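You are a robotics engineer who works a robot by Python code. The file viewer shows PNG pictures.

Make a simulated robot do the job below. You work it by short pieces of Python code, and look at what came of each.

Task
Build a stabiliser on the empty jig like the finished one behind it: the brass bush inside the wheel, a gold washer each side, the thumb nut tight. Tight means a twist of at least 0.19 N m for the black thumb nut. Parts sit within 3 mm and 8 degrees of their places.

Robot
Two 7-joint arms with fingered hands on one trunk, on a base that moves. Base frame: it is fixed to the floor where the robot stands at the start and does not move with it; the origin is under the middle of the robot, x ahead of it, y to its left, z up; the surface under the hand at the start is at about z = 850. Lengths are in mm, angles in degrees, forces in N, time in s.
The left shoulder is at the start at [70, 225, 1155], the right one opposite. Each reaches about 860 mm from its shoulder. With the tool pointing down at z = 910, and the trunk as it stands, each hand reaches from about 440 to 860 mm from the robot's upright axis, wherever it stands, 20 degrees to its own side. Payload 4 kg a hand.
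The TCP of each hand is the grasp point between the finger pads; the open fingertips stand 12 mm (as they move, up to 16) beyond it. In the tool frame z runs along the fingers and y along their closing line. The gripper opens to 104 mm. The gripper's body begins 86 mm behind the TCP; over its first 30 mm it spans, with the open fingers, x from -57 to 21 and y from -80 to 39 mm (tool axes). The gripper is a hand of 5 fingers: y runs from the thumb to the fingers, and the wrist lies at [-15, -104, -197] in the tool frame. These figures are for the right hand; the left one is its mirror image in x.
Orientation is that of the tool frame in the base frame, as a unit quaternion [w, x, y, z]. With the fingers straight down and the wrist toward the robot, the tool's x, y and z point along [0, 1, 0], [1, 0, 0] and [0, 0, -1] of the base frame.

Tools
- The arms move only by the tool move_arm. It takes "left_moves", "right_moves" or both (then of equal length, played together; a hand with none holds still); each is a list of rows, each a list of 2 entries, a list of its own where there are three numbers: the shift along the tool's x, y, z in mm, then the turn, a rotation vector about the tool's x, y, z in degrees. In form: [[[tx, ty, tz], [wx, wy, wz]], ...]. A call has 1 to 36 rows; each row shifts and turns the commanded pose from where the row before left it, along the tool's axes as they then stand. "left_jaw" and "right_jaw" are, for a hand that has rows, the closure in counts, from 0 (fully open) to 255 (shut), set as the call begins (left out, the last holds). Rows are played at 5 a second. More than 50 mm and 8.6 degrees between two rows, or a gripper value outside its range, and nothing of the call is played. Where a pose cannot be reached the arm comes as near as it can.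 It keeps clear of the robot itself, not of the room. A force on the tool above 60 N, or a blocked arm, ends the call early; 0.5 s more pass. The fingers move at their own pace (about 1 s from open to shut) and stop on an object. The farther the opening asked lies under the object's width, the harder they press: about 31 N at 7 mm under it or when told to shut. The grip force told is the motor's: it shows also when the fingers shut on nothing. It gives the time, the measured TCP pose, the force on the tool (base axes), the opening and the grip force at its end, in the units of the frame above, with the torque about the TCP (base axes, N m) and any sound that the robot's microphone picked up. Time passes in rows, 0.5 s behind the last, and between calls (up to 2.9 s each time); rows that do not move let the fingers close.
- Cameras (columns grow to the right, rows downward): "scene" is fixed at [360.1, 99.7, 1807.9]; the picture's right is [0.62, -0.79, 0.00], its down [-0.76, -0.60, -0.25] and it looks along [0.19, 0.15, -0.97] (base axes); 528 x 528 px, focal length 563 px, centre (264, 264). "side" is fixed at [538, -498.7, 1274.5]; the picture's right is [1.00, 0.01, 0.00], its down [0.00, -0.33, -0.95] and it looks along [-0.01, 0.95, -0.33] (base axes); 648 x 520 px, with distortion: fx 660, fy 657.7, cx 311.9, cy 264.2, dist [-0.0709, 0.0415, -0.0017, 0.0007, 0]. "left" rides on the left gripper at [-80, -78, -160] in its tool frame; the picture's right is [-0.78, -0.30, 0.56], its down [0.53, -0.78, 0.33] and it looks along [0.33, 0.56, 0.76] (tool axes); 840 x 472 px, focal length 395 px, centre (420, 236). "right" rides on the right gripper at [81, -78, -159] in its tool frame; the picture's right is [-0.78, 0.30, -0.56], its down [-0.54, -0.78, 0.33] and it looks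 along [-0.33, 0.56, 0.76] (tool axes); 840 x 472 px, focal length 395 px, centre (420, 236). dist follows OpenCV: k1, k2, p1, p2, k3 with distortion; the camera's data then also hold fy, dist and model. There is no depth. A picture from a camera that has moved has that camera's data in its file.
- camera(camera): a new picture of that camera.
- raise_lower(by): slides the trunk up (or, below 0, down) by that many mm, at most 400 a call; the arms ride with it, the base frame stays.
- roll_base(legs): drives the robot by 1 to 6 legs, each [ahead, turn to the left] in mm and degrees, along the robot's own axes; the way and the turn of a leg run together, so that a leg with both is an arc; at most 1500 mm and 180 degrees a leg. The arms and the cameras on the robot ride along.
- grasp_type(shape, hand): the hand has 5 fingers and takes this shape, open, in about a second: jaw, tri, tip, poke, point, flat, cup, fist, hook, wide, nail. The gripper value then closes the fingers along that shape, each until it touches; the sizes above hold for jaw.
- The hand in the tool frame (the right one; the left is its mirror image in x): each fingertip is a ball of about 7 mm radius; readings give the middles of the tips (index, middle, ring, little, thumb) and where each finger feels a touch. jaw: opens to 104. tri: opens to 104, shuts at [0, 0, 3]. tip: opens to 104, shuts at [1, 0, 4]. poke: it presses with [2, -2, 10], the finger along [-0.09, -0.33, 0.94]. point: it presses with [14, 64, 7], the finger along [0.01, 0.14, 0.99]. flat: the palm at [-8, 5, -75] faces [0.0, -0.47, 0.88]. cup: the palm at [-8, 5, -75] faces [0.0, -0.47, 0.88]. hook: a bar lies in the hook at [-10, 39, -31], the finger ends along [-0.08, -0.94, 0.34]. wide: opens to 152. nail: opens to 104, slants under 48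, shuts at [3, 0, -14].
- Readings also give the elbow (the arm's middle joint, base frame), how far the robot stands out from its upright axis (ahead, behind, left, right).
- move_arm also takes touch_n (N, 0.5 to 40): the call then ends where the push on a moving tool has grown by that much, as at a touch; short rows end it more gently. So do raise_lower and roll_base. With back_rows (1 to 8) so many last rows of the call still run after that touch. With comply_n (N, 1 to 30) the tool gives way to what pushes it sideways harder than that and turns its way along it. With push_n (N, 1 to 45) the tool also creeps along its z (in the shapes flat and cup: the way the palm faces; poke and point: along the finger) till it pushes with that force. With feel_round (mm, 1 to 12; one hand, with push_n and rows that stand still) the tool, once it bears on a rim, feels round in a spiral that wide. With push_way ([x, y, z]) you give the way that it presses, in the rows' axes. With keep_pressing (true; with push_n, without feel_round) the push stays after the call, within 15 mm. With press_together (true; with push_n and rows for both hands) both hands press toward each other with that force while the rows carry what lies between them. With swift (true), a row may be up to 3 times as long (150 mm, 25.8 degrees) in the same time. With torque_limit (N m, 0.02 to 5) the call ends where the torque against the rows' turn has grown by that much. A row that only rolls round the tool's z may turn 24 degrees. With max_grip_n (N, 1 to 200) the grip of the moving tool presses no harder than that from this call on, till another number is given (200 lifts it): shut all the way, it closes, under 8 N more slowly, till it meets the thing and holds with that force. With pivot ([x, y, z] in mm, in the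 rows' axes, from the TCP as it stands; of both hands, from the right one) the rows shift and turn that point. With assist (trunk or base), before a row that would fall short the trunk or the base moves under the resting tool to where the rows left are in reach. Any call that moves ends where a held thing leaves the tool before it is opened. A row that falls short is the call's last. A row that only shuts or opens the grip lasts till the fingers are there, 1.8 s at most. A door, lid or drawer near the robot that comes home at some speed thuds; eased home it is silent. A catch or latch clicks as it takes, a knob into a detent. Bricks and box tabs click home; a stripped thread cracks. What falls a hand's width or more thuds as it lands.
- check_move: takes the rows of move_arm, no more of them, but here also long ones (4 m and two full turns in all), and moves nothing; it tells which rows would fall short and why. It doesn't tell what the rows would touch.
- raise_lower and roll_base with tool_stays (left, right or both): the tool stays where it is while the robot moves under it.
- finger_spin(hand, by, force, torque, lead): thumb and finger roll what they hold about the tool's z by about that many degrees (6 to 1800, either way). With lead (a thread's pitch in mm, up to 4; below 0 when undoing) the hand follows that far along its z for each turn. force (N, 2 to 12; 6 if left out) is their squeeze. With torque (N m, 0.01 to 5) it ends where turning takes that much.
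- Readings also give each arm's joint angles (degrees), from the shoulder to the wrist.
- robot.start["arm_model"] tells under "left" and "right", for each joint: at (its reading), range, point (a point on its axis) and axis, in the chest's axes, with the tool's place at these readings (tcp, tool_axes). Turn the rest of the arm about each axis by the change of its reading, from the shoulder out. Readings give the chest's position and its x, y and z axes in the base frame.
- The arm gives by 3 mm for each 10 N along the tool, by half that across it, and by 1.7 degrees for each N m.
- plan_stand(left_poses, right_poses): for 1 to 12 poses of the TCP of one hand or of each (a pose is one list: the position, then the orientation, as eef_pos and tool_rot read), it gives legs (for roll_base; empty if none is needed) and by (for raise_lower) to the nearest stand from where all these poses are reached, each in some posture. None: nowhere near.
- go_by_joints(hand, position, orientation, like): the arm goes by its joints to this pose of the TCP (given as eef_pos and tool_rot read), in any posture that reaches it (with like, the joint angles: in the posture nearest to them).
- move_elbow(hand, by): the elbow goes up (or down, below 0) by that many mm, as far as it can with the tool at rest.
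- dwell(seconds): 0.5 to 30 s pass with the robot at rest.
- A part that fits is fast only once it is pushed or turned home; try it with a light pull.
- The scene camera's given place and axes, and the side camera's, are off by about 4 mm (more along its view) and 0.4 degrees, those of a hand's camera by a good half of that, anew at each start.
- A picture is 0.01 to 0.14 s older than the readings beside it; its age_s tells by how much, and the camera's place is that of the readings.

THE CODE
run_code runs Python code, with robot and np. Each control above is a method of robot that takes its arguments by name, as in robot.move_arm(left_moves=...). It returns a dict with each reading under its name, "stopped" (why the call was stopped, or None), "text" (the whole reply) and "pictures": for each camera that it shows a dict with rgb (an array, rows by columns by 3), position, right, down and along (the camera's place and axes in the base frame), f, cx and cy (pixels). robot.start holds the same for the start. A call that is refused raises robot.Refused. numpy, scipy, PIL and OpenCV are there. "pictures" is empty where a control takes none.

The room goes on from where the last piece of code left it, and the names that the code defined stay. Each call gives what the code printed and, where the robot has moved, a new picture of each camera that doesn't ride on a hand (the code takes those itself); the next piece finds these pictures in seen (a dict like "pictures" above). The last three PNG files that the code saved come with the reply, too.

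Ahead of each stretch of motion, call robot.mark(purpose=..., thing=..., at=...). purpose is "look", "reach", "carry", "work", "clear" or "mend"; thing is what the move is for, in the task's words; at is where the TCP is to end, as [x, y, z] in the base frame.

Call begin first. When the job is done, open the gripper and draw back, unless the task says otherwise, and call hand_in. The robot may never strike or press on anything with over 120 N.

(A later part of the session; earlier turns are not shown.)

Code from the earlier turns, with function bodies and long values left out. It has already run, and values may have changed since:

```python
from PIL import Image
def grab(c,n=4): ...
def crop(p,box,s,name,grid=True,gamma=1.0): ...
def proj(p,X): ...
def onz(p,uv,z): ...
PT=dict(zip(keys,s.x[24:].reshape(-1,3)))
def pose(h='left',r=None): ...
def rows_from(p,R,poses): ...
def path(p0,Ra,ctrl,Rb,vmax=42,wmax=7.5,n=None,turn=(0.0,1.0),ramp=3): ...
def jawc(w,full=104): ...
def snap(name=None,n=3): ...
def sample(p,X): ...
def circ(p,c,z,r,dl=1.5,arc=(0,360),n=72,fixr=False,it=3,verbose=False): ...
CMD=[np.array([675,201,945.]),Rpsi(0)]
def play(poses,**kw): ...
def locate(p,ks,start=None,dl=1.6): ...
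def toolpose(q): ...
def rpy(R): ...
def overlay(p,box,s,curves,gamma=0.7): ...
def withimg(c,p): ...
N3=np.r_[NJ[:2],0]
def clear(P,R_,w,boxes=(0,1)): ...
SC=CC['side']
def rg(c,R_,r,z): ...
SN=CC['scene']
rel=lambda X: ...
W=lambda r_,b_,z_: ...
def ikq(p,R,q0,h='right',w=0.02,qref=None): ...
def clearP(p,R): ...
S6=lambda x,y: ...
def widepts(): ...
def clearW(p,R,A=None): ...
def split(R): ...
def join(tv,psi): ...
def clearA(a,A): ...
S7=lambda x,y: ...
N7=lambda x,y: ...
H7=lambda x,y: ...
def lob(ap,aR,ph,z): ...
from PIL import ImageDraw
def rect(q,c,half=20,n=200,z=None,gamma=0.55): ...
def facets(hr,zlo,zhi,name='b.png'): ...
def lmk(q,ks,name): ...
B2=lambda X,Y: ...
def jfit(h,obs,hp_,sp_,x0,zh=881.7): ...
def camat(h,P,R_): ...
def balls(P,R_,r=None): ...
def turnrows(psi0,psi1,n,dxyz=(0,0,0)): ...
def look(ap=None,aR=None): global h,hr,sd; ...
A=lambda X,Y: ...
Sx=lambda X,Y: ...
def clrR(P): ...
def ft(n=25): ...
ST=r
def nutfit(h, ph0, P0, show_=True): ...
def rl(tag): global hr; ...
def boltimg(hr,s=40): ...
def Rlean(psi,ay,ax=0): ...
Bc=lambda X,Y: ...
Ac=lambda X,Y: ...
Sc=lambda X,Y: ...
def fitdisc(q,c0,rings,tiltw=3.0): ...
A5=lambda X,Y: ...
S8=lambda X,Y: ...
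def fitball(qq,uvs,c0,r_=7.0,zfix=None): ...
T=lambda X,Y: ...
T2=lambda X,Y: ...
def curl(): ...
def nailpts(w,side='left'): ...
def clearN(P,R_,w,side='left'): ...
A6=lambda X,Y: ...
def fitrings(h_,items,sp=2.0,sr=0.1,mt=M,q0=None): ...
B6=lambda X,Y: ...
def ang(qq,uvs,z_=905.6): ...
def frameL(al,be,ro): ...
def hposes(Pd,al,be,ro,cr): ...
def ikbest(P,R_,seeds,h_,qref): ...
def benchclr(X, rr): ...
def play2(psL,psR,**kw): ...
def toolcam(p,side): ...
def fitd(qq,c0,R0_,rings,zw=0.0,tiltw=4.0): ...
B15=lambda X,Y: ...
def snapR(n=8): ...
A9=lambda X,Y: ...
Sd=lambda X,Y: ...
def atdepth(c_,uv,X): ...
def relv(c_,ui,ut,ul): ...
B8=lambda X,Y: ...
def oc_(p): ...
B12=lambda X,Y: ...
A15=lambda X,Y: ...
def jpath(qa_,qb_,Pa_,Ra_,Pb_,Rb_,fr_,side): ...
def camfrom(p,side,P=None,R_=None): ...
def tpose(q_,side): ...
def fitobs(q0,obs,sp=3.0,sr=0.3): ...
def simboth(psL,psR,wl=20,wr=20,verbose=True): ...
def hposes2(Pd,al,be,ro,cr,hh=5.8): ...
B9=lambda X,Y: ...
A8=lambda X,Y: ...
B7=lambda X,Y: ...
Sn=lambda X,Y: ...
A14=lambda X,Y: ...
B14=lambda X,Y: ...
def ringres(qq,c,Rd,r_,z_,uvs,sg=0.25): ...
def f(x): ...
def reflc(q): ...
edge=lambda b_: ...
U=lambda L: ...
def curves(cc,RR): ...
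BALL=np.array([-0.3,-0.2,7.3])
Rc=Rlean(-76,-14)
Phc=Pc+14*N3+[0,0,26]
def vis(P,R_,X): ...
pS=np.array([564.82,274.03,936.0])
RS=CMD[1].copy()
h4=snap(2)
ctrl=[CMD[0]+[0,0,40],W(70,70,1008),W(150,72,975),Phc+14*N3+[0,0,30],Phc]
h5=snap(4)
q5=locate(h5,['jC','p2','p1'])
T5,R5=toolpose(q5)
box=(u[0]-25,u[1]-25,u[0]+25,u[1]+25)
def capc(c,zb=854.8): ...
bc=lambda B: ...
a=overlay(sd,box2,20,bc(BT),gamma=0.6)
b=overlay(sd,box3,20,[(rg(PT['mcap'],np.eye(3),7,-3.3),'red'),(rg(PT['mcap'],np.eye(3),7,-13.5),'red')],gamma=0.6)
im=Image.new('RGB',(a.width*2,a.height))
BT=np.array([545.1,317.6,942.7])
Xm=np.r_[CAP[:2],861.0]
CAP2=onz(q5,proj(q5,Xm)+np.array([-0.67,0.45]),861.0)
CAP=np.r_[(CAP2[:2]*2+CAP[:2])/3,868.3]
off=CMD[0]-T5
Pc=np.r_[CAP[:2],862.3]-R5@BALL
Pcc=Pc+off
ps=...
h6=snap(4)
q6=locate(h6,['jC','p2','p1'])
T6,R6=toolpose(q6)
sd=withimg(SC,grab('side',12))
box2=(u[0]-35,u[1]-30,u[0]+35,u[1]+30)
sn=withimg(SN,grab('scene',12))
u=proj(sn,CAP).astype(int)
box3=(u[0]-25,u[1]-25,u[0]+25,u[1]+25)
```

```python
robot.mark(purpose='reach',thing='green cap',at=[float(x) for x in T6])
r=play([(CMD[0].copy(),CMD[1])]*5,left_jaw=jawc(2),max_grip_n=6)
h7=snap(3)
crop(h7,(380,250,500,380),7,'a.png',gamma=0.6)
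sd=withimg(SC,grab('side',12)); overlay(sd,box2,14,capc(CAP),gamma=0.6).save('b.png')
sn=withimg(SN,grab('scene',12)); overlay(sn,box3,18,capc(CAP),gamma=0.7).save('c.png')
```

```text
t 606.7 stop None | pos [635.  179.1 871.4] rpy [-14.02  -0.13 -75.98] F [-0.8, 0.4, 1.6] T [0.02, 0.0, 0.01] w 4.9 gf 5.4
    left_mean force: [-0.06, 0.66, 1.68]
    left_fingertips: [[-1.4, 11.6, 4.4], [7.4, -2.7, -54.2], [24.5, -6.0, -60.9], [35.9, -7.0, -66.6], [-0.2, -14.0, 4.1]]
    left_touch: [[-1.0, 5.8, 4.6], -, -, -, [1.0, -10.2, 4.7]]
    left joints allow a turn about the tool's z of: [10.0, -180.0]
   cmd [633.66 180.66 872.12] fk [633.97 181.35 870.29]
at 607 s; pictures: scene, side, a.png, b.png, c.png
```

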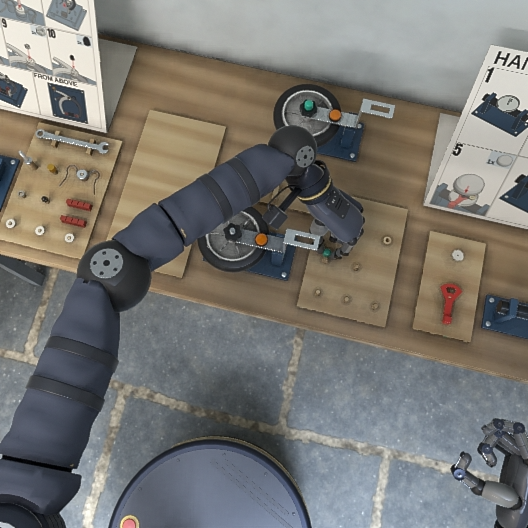

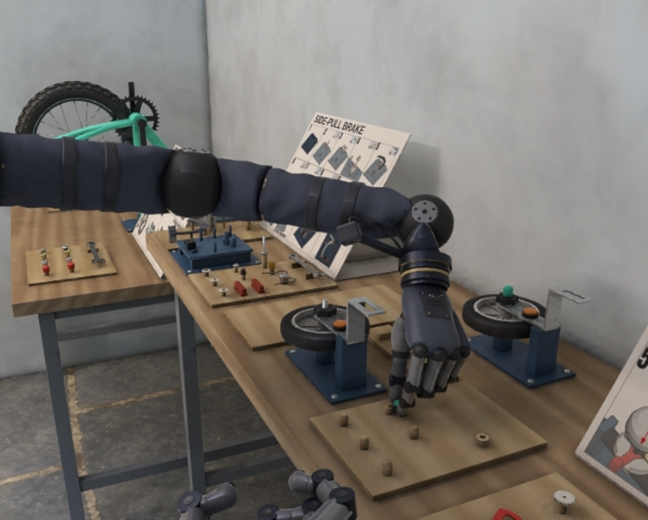

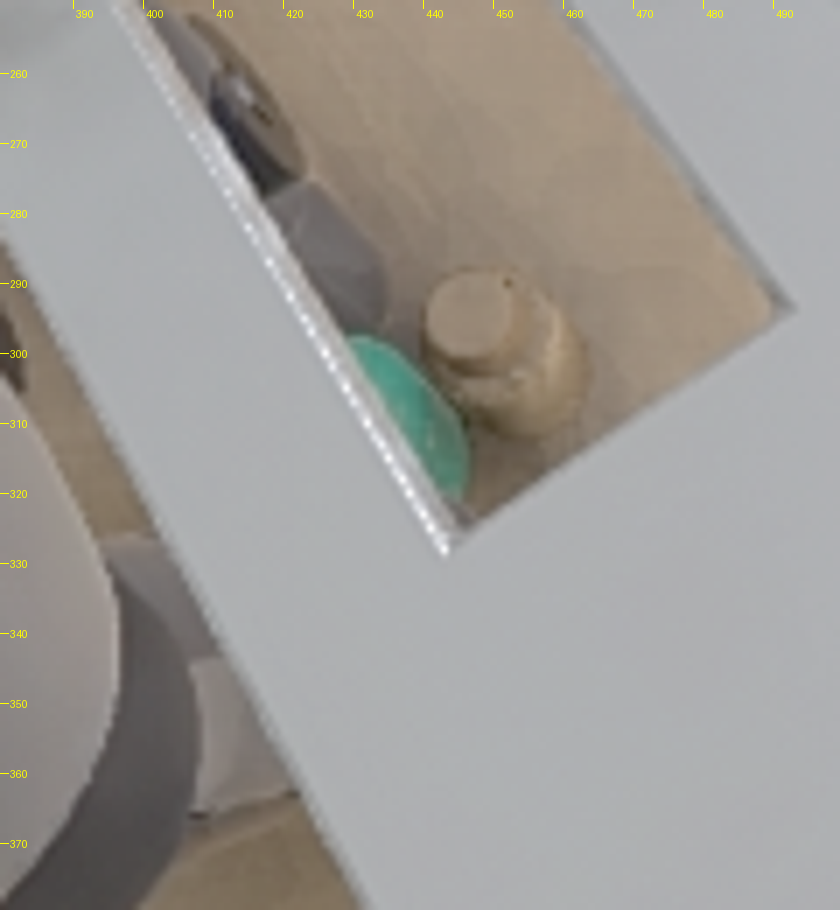

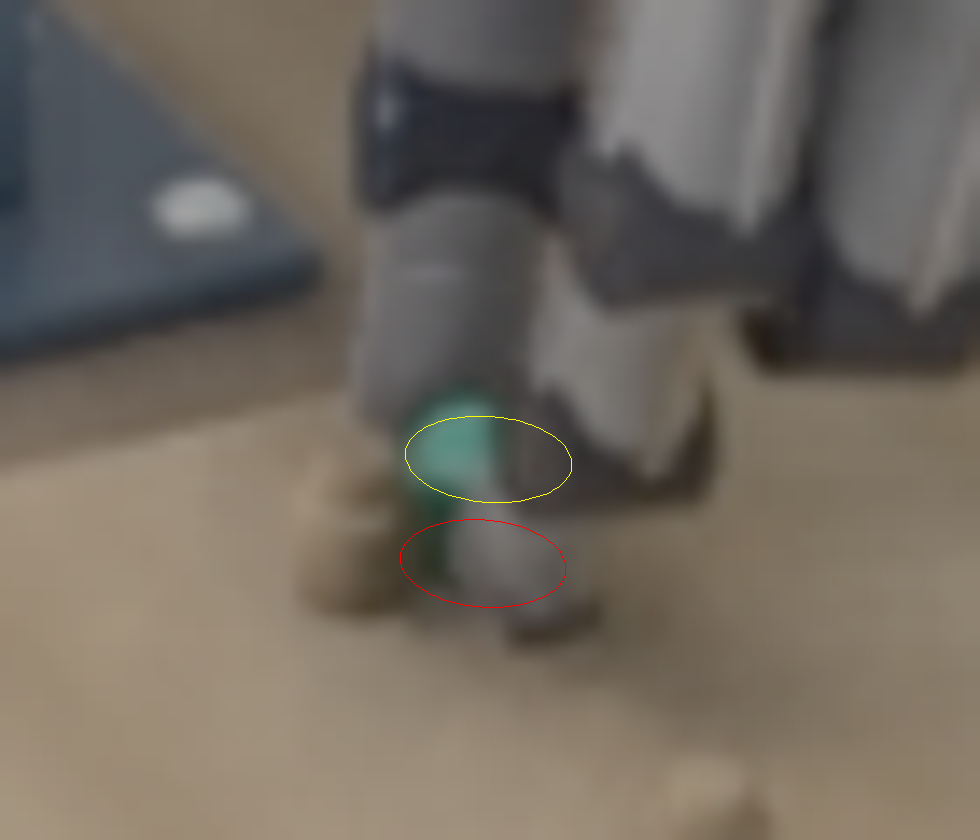

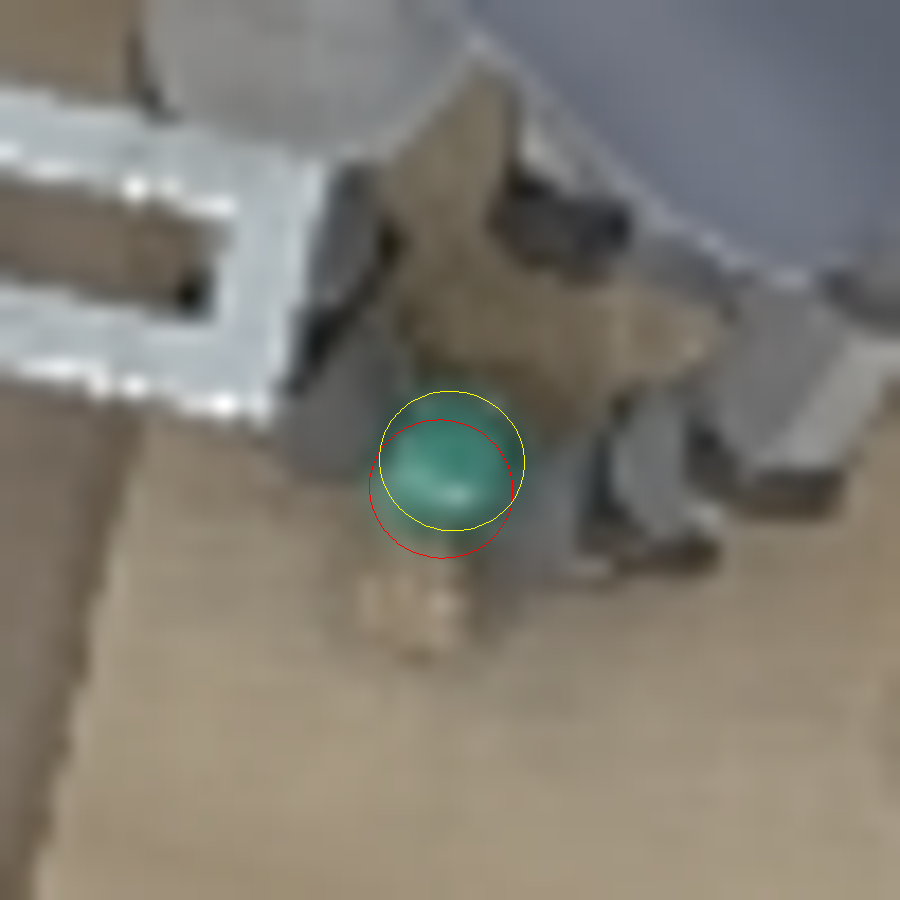

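```python
q7=locate(h7,['jC','p2','p1']); T7,R7=toolpose(q7)
CB=R7.T@(np.r_[CAP[:2],854.5]-T7); CA=R7.T@np.array([0,0,1.]); print('cap bottom in tool',CB,'axis',CA)
Rb=Rlean(0,-14); Pb=BT-Rb@CB          # TCP with the cap's rim level with the bolt's top
Phb=Pb+[10,12,16+2.0]
p0=CMD[0].copy()
ctrl=[p0+[0,0,22]+2*N3,p0+[0,0,50]+22*N3,W(140,72,975),W(60,72,1005),Phb+[14,6,16],Phb]
ps=path(p0,CMD[1],ctrl,Rb,vmax=19,wmax=6.5,turn=(0.2,0.93),ramp=4)
qq=np.array(ST['left_joint angles'])
for P,R_ in ps:
    qq,e=ikq(P,R_,qq,'left'); print(np.round(rel(P+R_@CB)),np.round(rpy(R_)),clear(P,R_,14,(0,1)),clear(P,R_,14,(3,4)),round(e,1),np.round(qq),(R_@CA).round(2))
rows=rows_from(p0,CMD[1],ps); print([round(np.linalg.norm(x[0])) for x in rows])
print(robot.check_move(left_moves=rows)['text'].split('left fingertips')[0])
print(clear(Pb-[0,0,10],Rb,14,(0,1)))
```

```text
jC [-0.58 -0.98] 0.06;   p2 [-0.28 -1.27] 0.16;   p1 [-0.8  -1.78] 0.09;
  d [ 0.63  0.97 -0.58  0.01 -0.02 -0.05] res 0.8521439064478216 tcp [634.51 182.52 870.36] cmd [633.66 180.66 872.12]
cap bottom in tool [ 1.75 -0.78 16.31] axis [-0.24  0.01 -0.97]
[160.  22. 858.] [-14.  -0. -76.] 17.0 26.2 0.0 [ 80.  28. -85.  43. 123. -78. -62.] [ 0.   -0.01  1.  ]
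[160.  23. 865.] [-14.  -0. -76.] 15.9 27.5 0.0 [ 81.  28. -85.  43. 123. -78. -62.] [ 0.   -0.01  1.  ]
[160.  26. 876.] [-14.  -0. -76.] 19.7 30.8 0.0 [ 82.  27. -85.  42. 124. -79. -62.] [ 0.   -0.01  1.  ]
[159.  33. 891.] [-14.  -0. -76.] 32.3 36.4 0.0 [ 83.  26. -85.  39. 124. -82. -62.] [ 0.   -0.01  1.  ]
[157.  42. 906.] [-14.  -0. -76.] 39.3 43.6 0.0 [ 85.  24. -85.  35. 124. -84. -64.] [ 0.   -0.01  1.  ]
[153.  50. 921.] [-14.   0. -70.] 39.3 50.3 0.0 [ 86.  27. -85.  38. 124. -82. -58.] [ 0.   -0.01  1.  ]
[147.  57. 935.] [-14.   0. -64.] 39.8 55.0 0.0 [ 87.  31. -85.  43. 123. -78. -51.] [ 0.   -0.01  1.  ]
[137.  63. 948.] [-14.   0. -58.] 41.8 56.9 0.0 [ 89.  35. -86.  49. 122. -74. -43.] [ 0.   -0.01  1.  ]
[124.  67. 959.] [-14.   0. -51.] 43.6 58.9 0.0 [ 90.  39. -86.  55. 121. -70. -36.] [ 0.   -0.01  1.  ]
[109.  68. 968.] [-14.   0. -45.] 43.3 61.3 0.0 [ 91.  44. -88.  61. 118. -67. -28.] [ 0. -0.  1.]
[ 93.  67. 974.] [-14.   0. -38.] 41.9 64.1 0.0 [ 93.  48. -89.  67. 116. -63. -20.] [ 0. -0.  1.]
[ 76.  65. 978.] [-14.  -0. -32.] 43.0 65.4 0.0 [ 94.  53. -90.  73. 112. -60. -11.] [ 0. -0.  1.]
[ 60.  60. 981.] [-14.   0. -25.] 47.5 67.0 0.0 [ 96.  57. -92.  80. 108. -57.  -2.] [ 0. -0.  1.]
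[ 44.  54. 981.] [-14.   0. -19.] 54.5 59.7 0.0 [ 97.  61. -93.  86. 103. -55.   7.] [ 0. -0.  1.]
[ 28.  47. 980.] [-14.   0. -13.] 61.0 48.7 0.0 [ 98.  65. -95.  91.  97. -54.  17.] [ 0.01 -0.    1.  ]
[ 13.  38. 977.] [-14.   0.  -6.] 68.5 38.9 0.0 [ 99.  69. -96.  97.  90. -53.  28.] [ 0.01 -0.    1.  ]
[  2.  29. 972.] [-14.   0.  -0.] 75.9 30.3 0.0 [ 99.  72. -96. 102.  84. -54.  38.] [ 0.01 -0.    1.  ]
[ -4.  21. 967.] [-14.   0.   0.] 79.4 23.5 0.0 [ 99.  73. -97. 104.  83. -53.  39.] [ 0.01 -0.    1.  ]
[ -6.  16. 963.] [-14.   0.   0.] 80.1 19.2 0.0 [ 99.  74. -97. 105.  82. -53.  39.] [ 0.01 -0.    1.  ]
[ -7.  14. 961.] [-14.   0.   0.] 79.9 17.4 0.0 [ 99.  74. -97. 106.  82. -53.  40.] [ 0.01 -0.    1.  ]
[3, 7, 11, 16, 18, 18, 18, 18, 18, 18, 18, 18, 18, 18, 18, 18, 16, 11, 7, 3]
every row is in reach

71.5
at 607 s; pictures: scene, side
```

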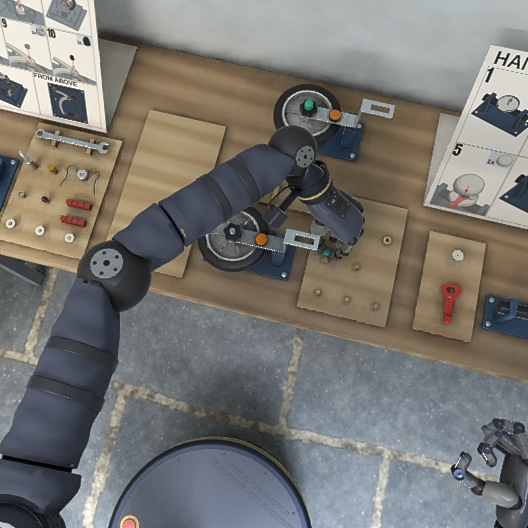

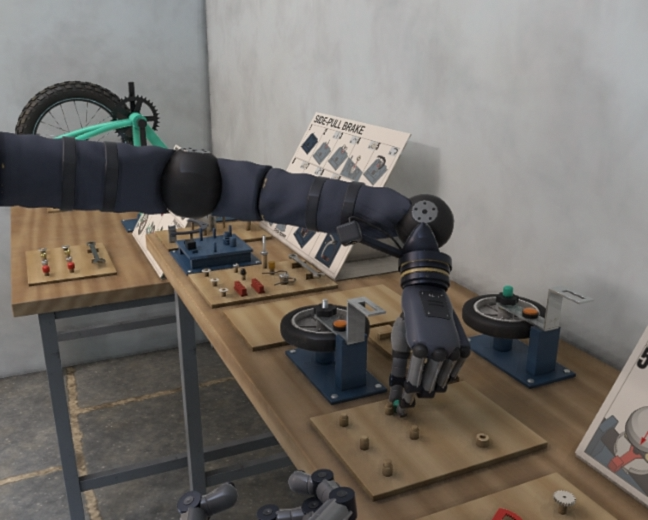

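```python
robot.mark(purpose='carry',thing='green cap',at=[float(x) for x in Pb-[0,0,9]])
r=play(ps)
h8=snap(4); Image.fromarray(h8['rgb']).save('h8.png')
crop(h8,(390,265,510,375),9,'a.png',gamma=0.6)
sd=withimg(SC,grab('side',12)); u=proj(sd,BT).astype(int); box2=(u[0]-30,u[1]-42,u[0]+40,u[1]+22)
overlay(sd,box2,14,bc(BT),gamma=0.6).save('b.png')
```

```text
t 611.3 stop None | pos [555.7 331.1 972.4] rpy [-14.29  -0.02  -0.16] F [-0.2, -0.6, -0.3] T [0.02, 0.02, 0.02] w 6.5 gf 3.2
    left_fingertips: [[-1.4, 11.6, 4.4], [8.9, -2.4, -52.6], [24.5, -6.0, -60.9], [35.4, -7.0, -66.0], [-1.1, -13.8, 2.3]]
    left_touch: [[-1.0, 5.4, 4.0], -, -, -, [-0.5, -7.7, 4.2]]
    left joints allow a turn about the tool's z of: [170.0, -160.0]
   cmd [555.88 331.84 976.95] fk [555.31 330.89 973.55]
at 611 s; pictures: scene, side, h8.png, a.png, b.png
```

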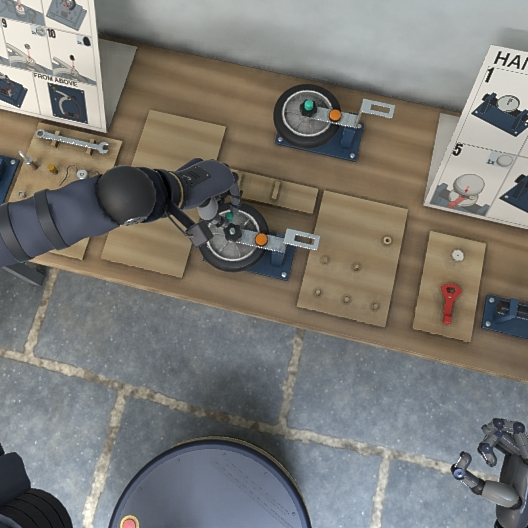

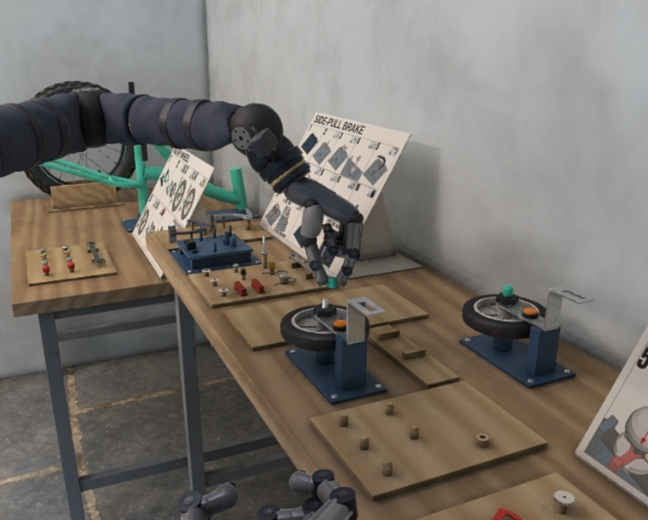

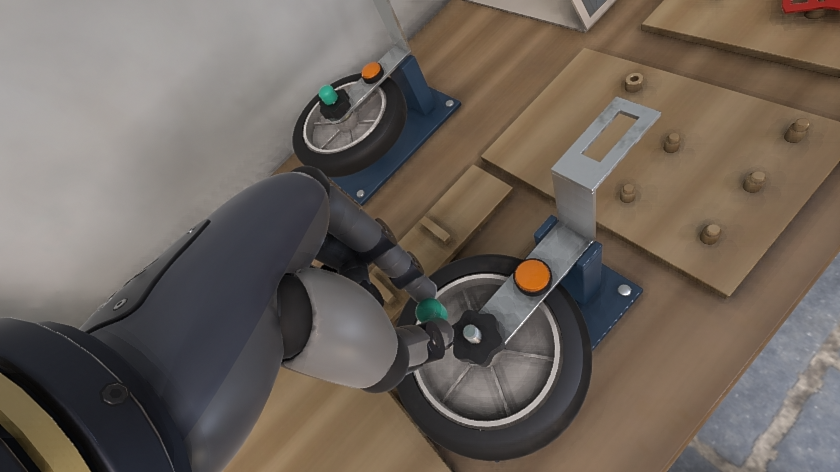

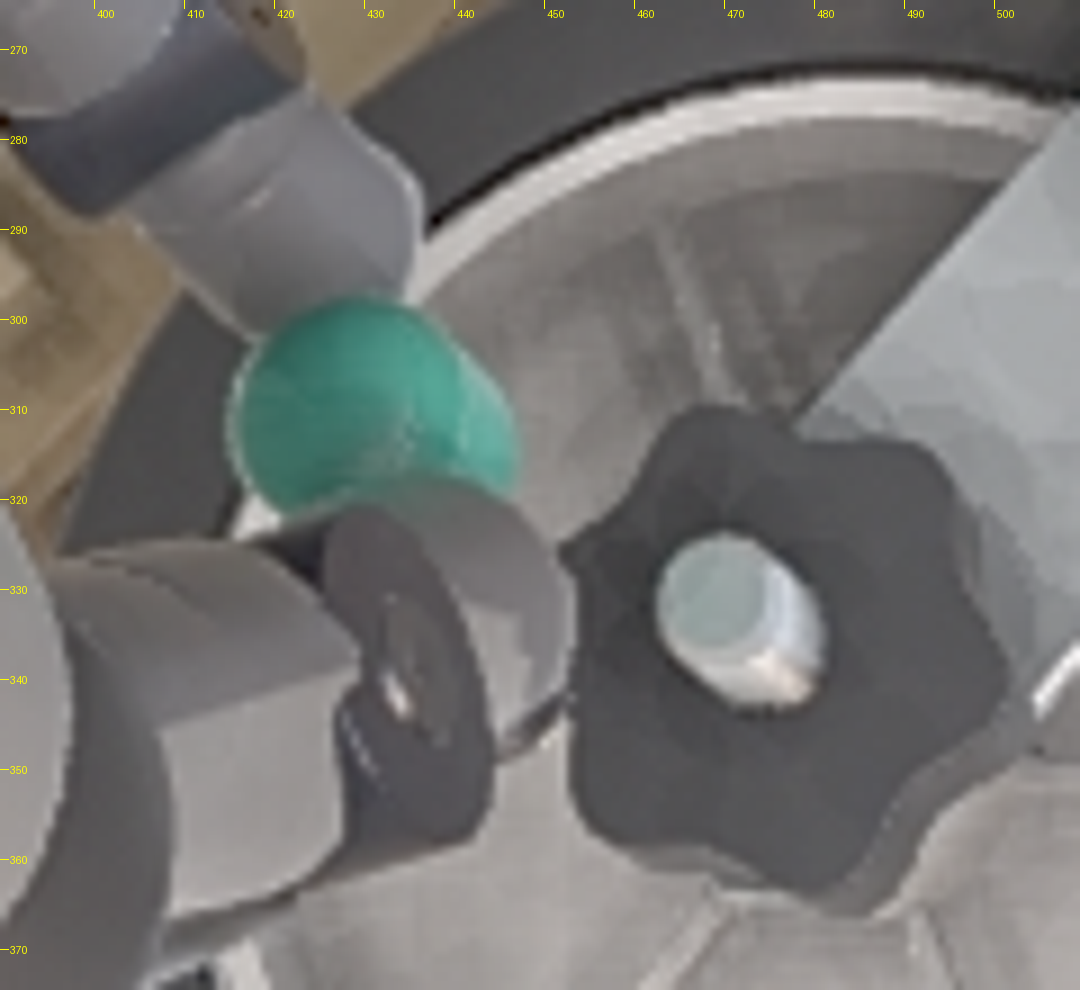

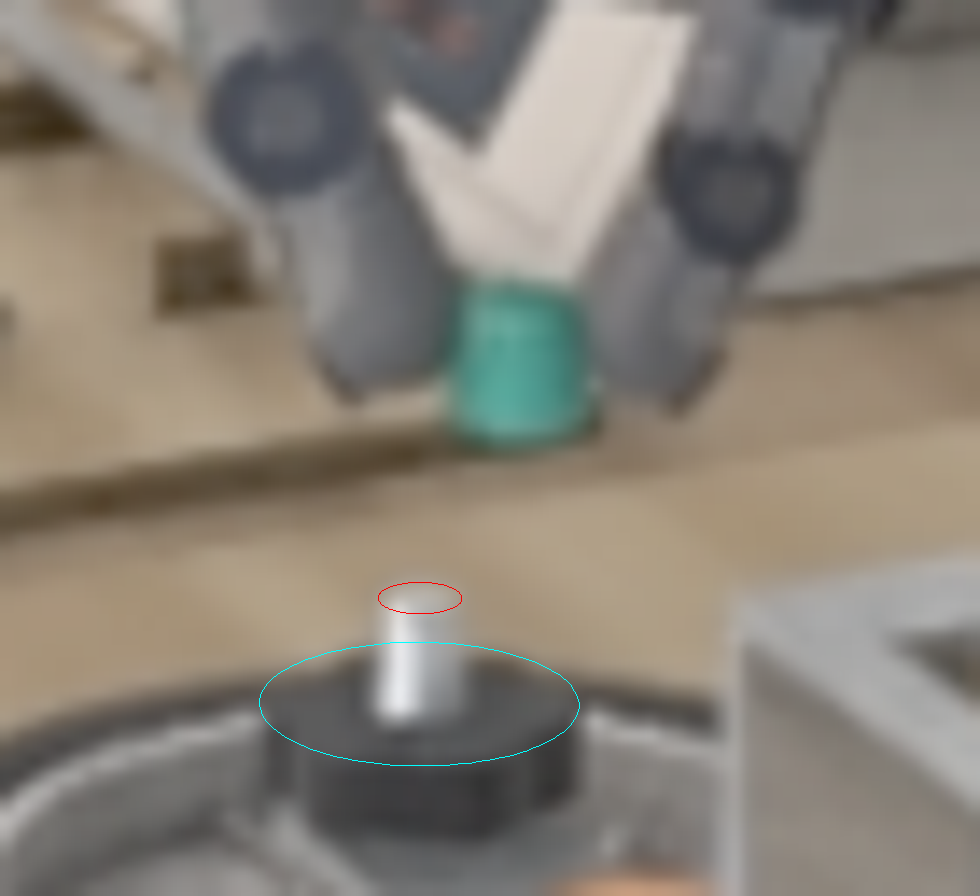

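```python
q8=locate(h8,['jD','p1','p2','p3','p4','mB']); T8,R8=toolpose(q8); print(T8,rpy(R8))
bt,rr,e=circ(q8,BT,BT[2],3.5,1.5); print(bt,rr,e)
def capcur(cb,ax,Rr=6.9,H=10.2):
    x=np.cross([0,1,0],ax); x/=np.linalg.norm(x); Rd=np.stack([x,np.cross(ax,x),ax],1)
    return [(rg(cb,Rd,Rr,0),'red'),(rg(cb,Rd,Rr,H),'yellow'),(rg(cb,Rd,Rr-1.2,H+2.2),'yellow')]
cb=T8+R8@CB; ca=R8@CA; print(cb,ca)
box=(410,292,490,348)
overlay(q8,box,18,capcur(cb,ca)+[(rg(bt,np.eye(3),rr,0),'red'),(rg(bt,np.eye(3),4,-10.9),'cyan')],gamma=0.6).save('a.png')
sd=withimg(SC,grab('side',20)); u=proj(sd,cb).astype(int); boxs=(u[0]-20,u[1]-16,u[0]+16,u[1]+30); print(boxs)
a=overlay(sd,boxs,22,capcur(cb,ca)+[(rg(bt,np.eye(3),4,0),'red'),(rg(bt,np.eye(3),4,-10.9),'cyan')],gamma=0.7); b=overlay(sd,boxs,22,[],gamma=0.7)
im=Image.new('RGB',(a.width*2,a.height)); im.paste(a,(0,0)); im.paste(b,(a.width,0)); im.save('b.png')
sn=withimg(SN,grab('scene',20)); u=proj(sn,cb).astype(int); boxn=(u[0]-16,u[1]-14,u[0]+18,u[1]+28); print(boxn)
a=overlay(sn,boxn,22,capcur(cb,ca)+[(rg(bt,np.eye(3),4,0),'red'),(rg(bt,np.eye(3),4,-10.9),'cyan')],gamma=0.6); b=overlay(sn,boxn,22,[],gamma=0.6)
im=Image.new('RGB',(a.width*2,a.height)); im.paste(a,(0,0)); im.paste(b,(a.width,0)); im.save('c.png')
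```

```text
jD [ 0.7  -1.37] 0.06;   p1 [-0.07 -0.74] 0.03;   p2 [-0.39  0.36] 0.06;   p3 [-0.67 -0.39] 0.1;   p4 [-0.58  0.51] 0.07;   mB [ 1.85 -0.49] 0.12;
  d [ 0.01  1.09  0.25 -0.12  0.02  0.03] res 1.443282887788996 tcp [554.9  333.77 974.61] cmd [555.88 331.84 976.95]
[555.1  332.6  974.42] [-14.34  -0.05  -0.08]
[544.45 317.94 942.7 ] 4.122600523485045 0.07517298592985631
[554.33 330.26 958.18] [0. 0. 1.]
(np.int64(311), np.int64(269), np.int64(347), np.int64(315))
(np.int64(213), np.int64(203), np.int64(247), np.int64(245))
at 611 s; pictures: a.png, b.png, c.png
```

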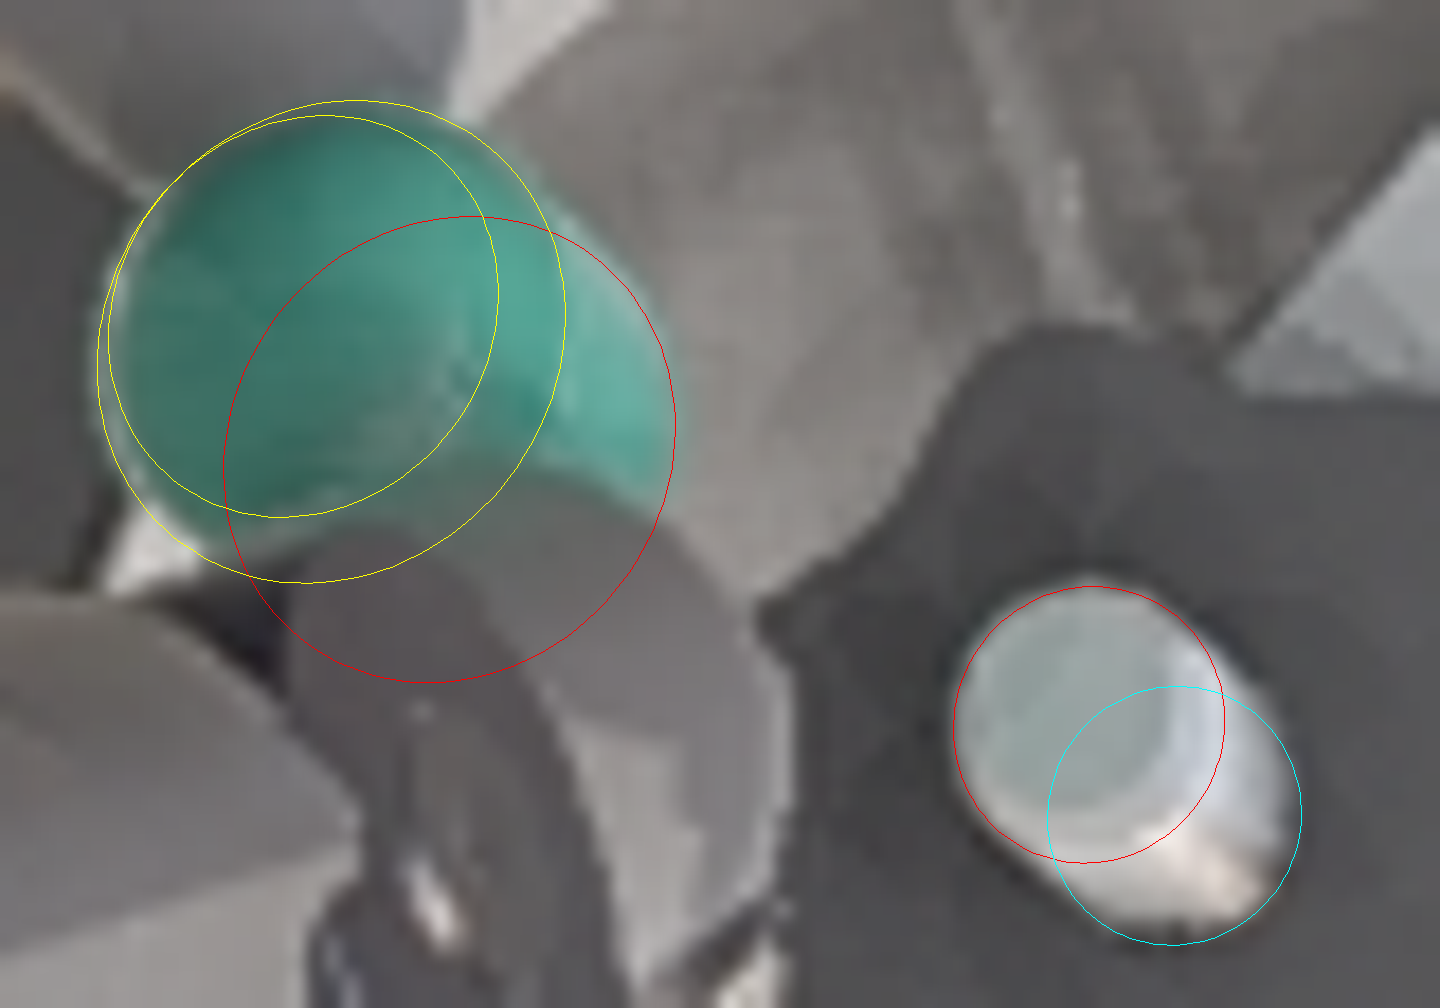

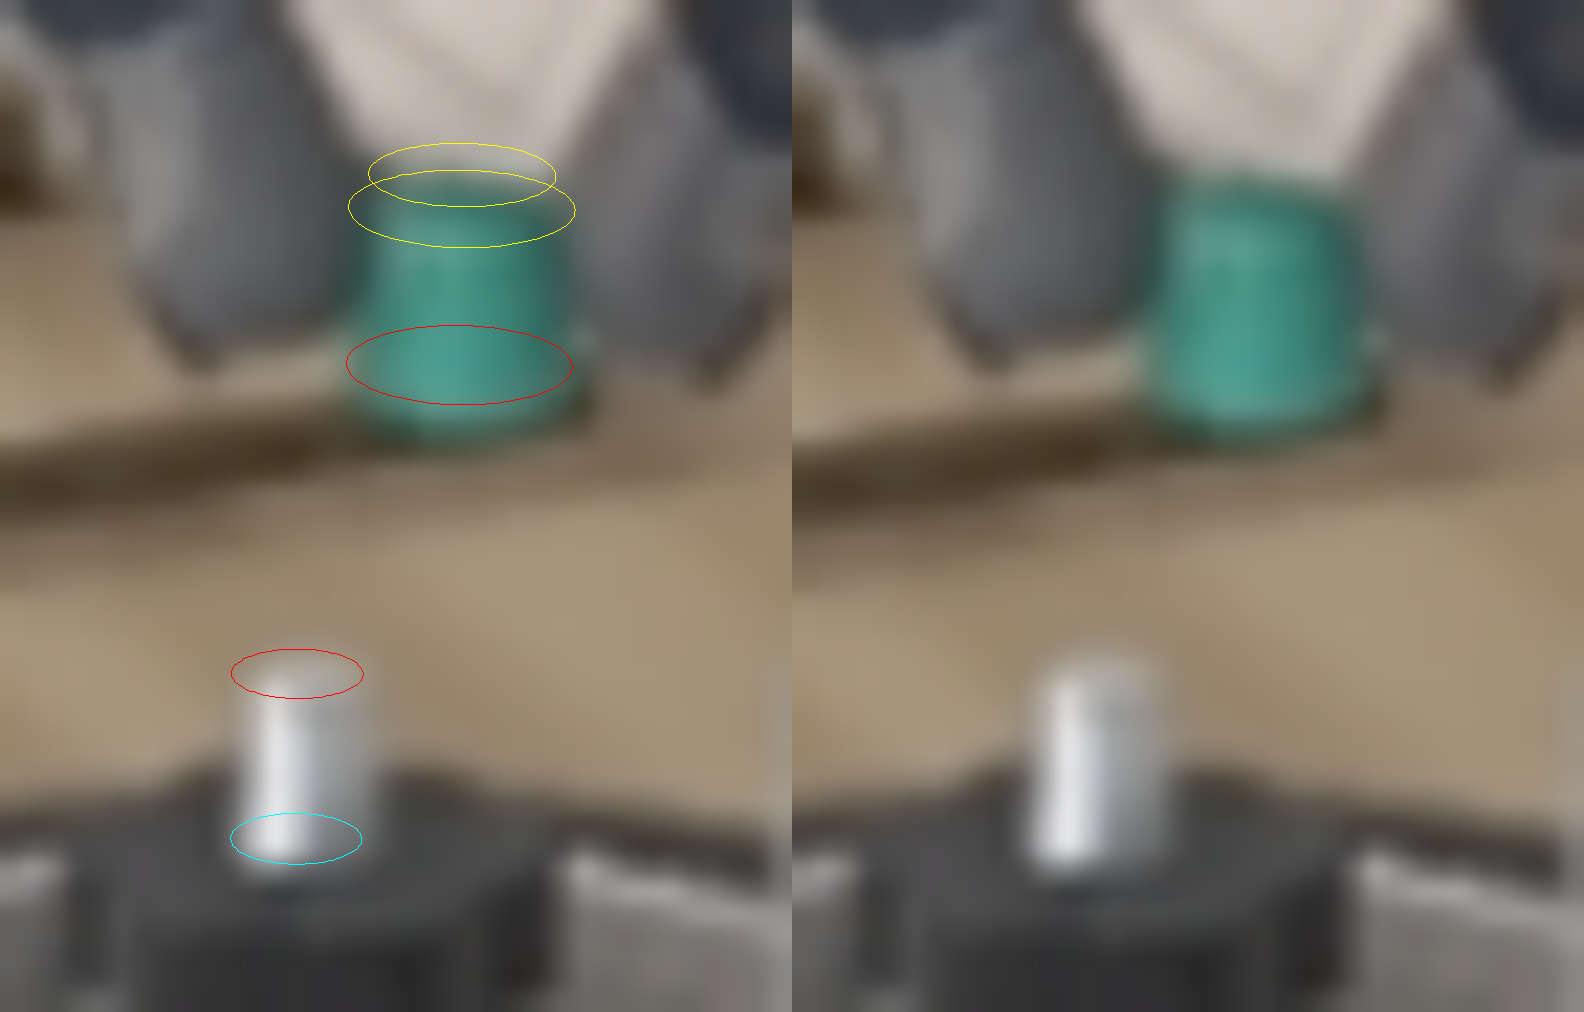

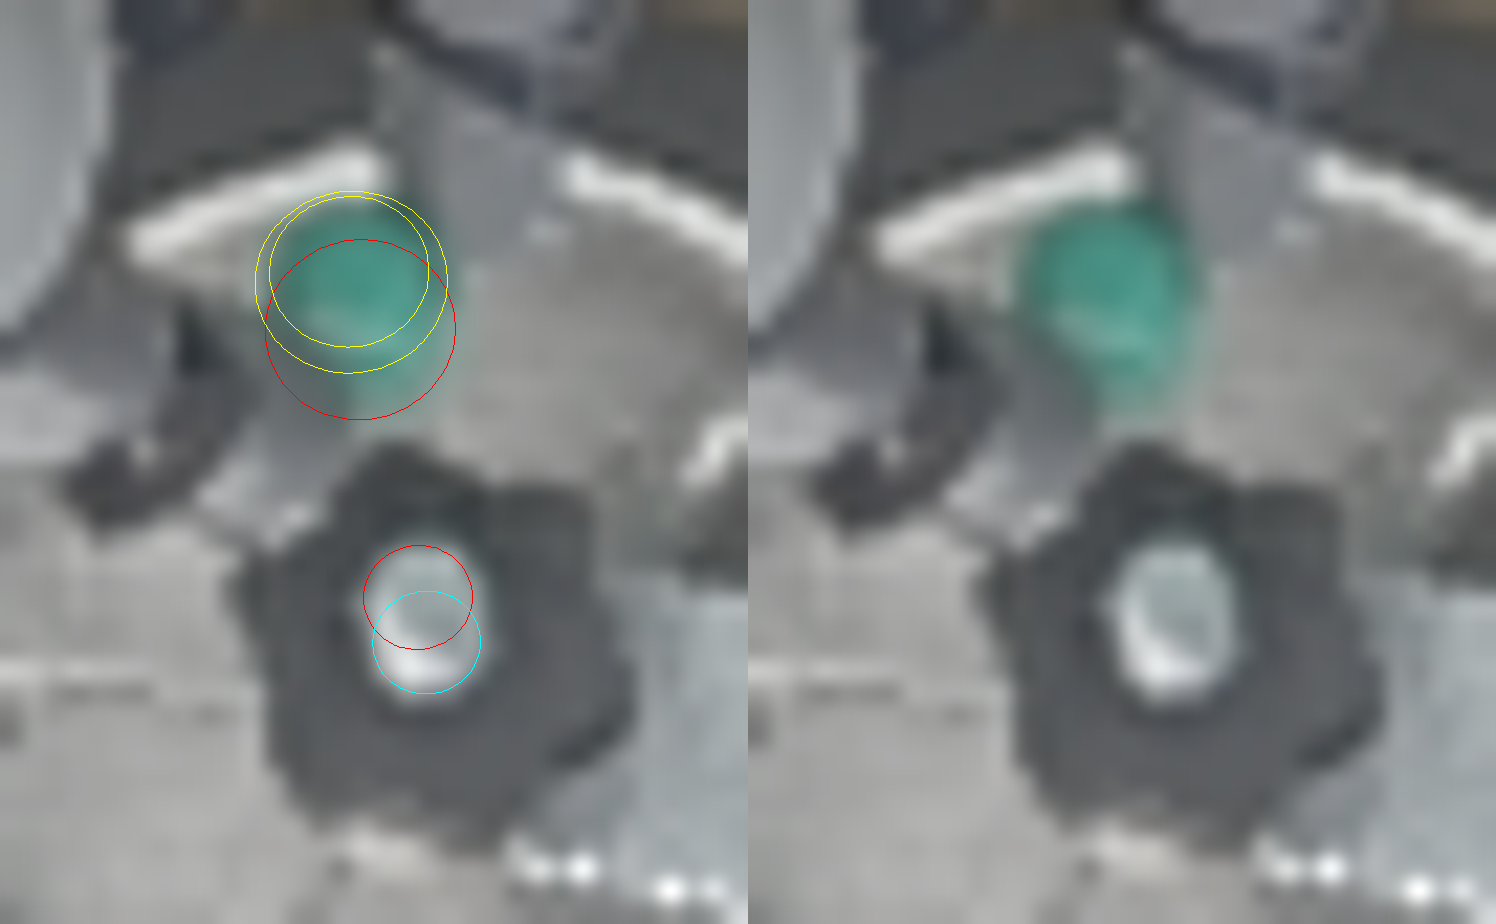

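```python
p0=CMD[0].copy(); P9=p0+[-10.1,-12.45,-11.0]
ps=path(p0,CMD[1],[p0+[-6,-7.5,-2],P9+[0,0,6],P9],CMD[1],vmax=4.5,ramp=2)
r=play(ps,touch_n=2.5)
h9=snap(4); q9=locate(h9,['jD','p1','p2','p3','p4','mB']); T9,R9=toolpose(q9); print(T9,T9-T8,rpy(R9))
a=overlay(q9,(400,285,485,360),12,[],gamma=0.5); a.save('a.png')
sd9=withimg(SC,grab('side',20)); u=proj(sd9,bt).astype(int); boxs=(u[0]-18,u[1]-22,u[0]+18,u[1]+18); print(boxs)
overlay(sd9,boxs,24,[],gamma=0.7).save('b.png')
sn9=withimg(SN,grab('scene',20)); u=proj(sn9,bt).astype(int); boxn=(u[0]-17,u[1]-17,u[0]+17,u[1]+19); print(boxn)
overlay(sn9,boxn,24,[],gamma=0.6).save('c.png')
```

```text
t 612.9 stop None | pos [545.3 319.4 963. ] rpy [-14.14  -0.03  -0.24] F [0.3, -0.5, 0.3] T [0.02, 0.04, 0.02] w 6.5 gf 3.7
    left_fingertips: [[-1.4, 11.6, 4.4], [8.9, -2.4, -52.6], [24.5, -6.0, -60.9], [35.4, -7.0, -66.0], [-1.1, -13.8, 2.3]]
    left_touch: [[-0.1, 6.2, 3.7], -, -, -, [-0.2, -8.1, 3.8]]
    left joints allow a turn about the tool's z of: [180.0, -150.0]
   cmd [545.78 319.39 965.95] fk [546.5  317.65 963.1 ]
   jD [ 0.08 -1.75] 0.05;   p1 [-0.8  -1.08] 0.08;   p2 [-1.31 -0.15] 0.06;   p3 [ 0.05 -0.68] 0.08;   p4 [-1.69 -0.42] 0.1;   mB [ 1.42 -0.85] 0.14;
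  d [ 0.66  1.25  0.02 -0.07  0.04  0.02] res 1.396215815844755 tcp [544.75 320.73 963.67] cmd [545.78 319.39 965.95]
[545.26 319.82 963.67] [ -9.84 -12.79 -10.75] [-14.18  -0.1   -0.26]
(np.int64(306), np.int64(277), np.int64(342), np.int64(317))
(np.int64(215), np.int64(213), np.int64(249), np.int64(249))
at 613 s; pictures: scene, side, a.png, b.png, c.png
```

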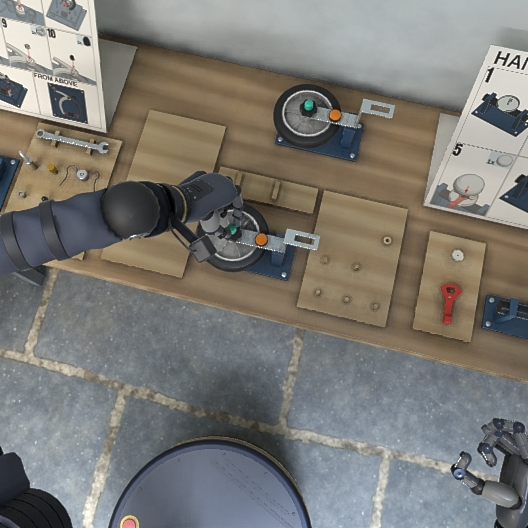

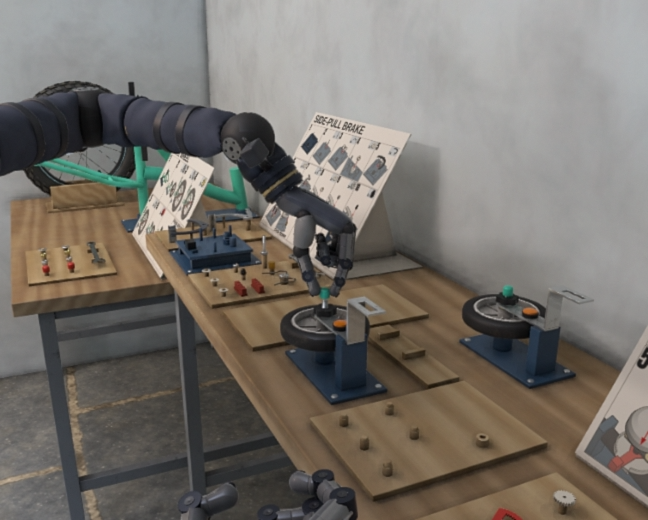

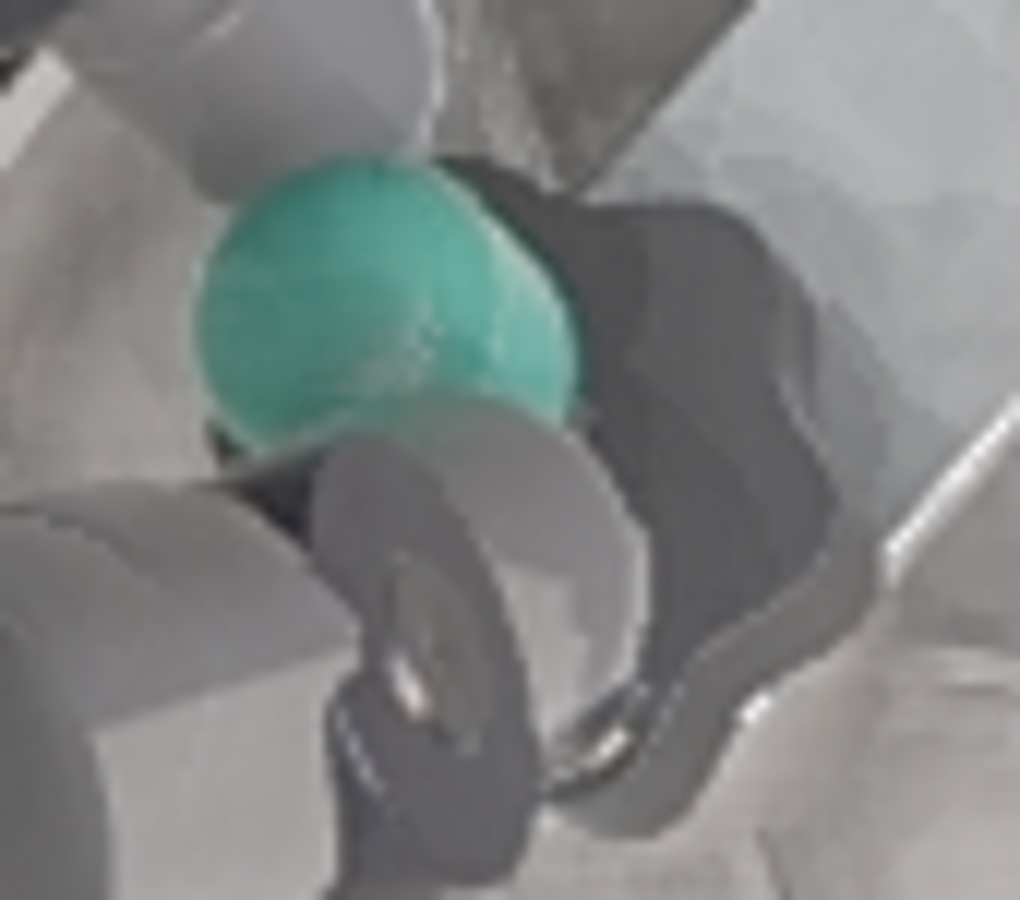

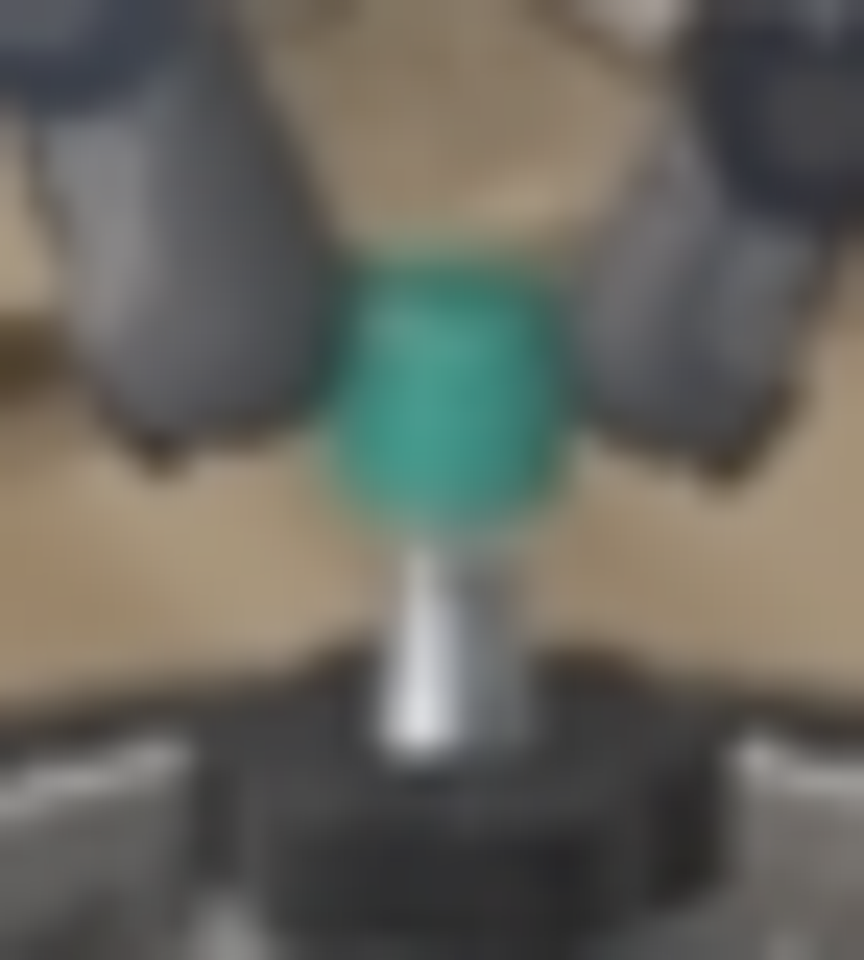

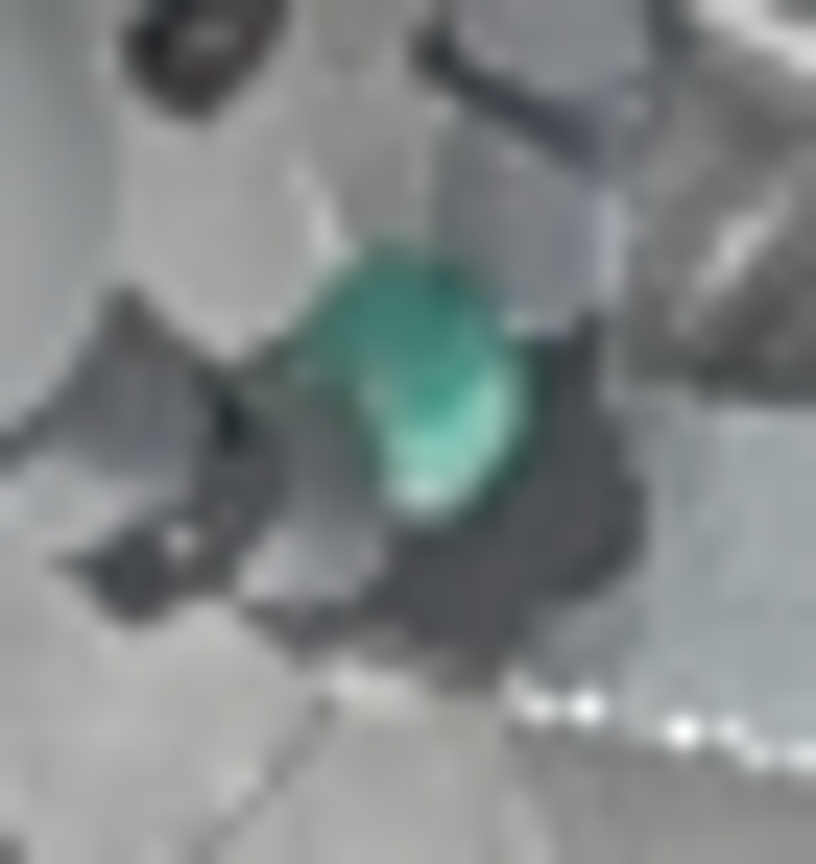

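```python
# orthographic views at the nut's top from both hand pictures, to check the relative camera poses
gx,gy=np.meshgrid(np.arange(-22,22,0.05),np.arange(22,-22,-0.05))
X=np.stack([bt[0]+gx,bt[1]+gy,np.full(gx.shape,931.8)],-1)
A8=np.clip(sample(q8,X),0,255); A9=np.clip(sample(q9,X),0,255)
im=np.concatenate([A8,A9],1); im=(255*(im/255)**0.5).astype(np.uint8); im=Image.fromarray(im); d=ImageDraw.Draw(im)
for k in (0,880):
    for v in range(40,880,100): d.line([(k+v,0),(k+v,880)],fill=(255,255,0),width=1) if v==440 else None
    d.ellipse([k+440-306,440-306,k+440+306,440+306],outline='cyan'); d.ellipse([k+440-80,440-80,k+440+80,440+80],outline='red')
d.line([(0,440),(1760,440)],fill=(255,255,0)); im.save('a.png')
cb9=T9+R9@CB; print(cb9)
box=(410,292,456,332)
overlay(q9,box,24,capcur(cb9,R9@CA)+[(rg(bt,np.eye(3),4,0),'cyan')],gamma=0.7).save('b.png')
overlay(sd9,boxs,24,capcur(cb9-[0,0,1.75],R9@CA)+[(rg(bt,np.eye(3),4,0),'cyan'),(rg(bt,np.eye(3),4,-10.9),'cyan'),(rg(bt,np.eye(3),15.3,-10.9),'cyan')],gamma=0.7).save('c.png')
```

```text
[544.5  317.52 947.43]
at 613 s; pictures: a.png, b.png, c.png
```

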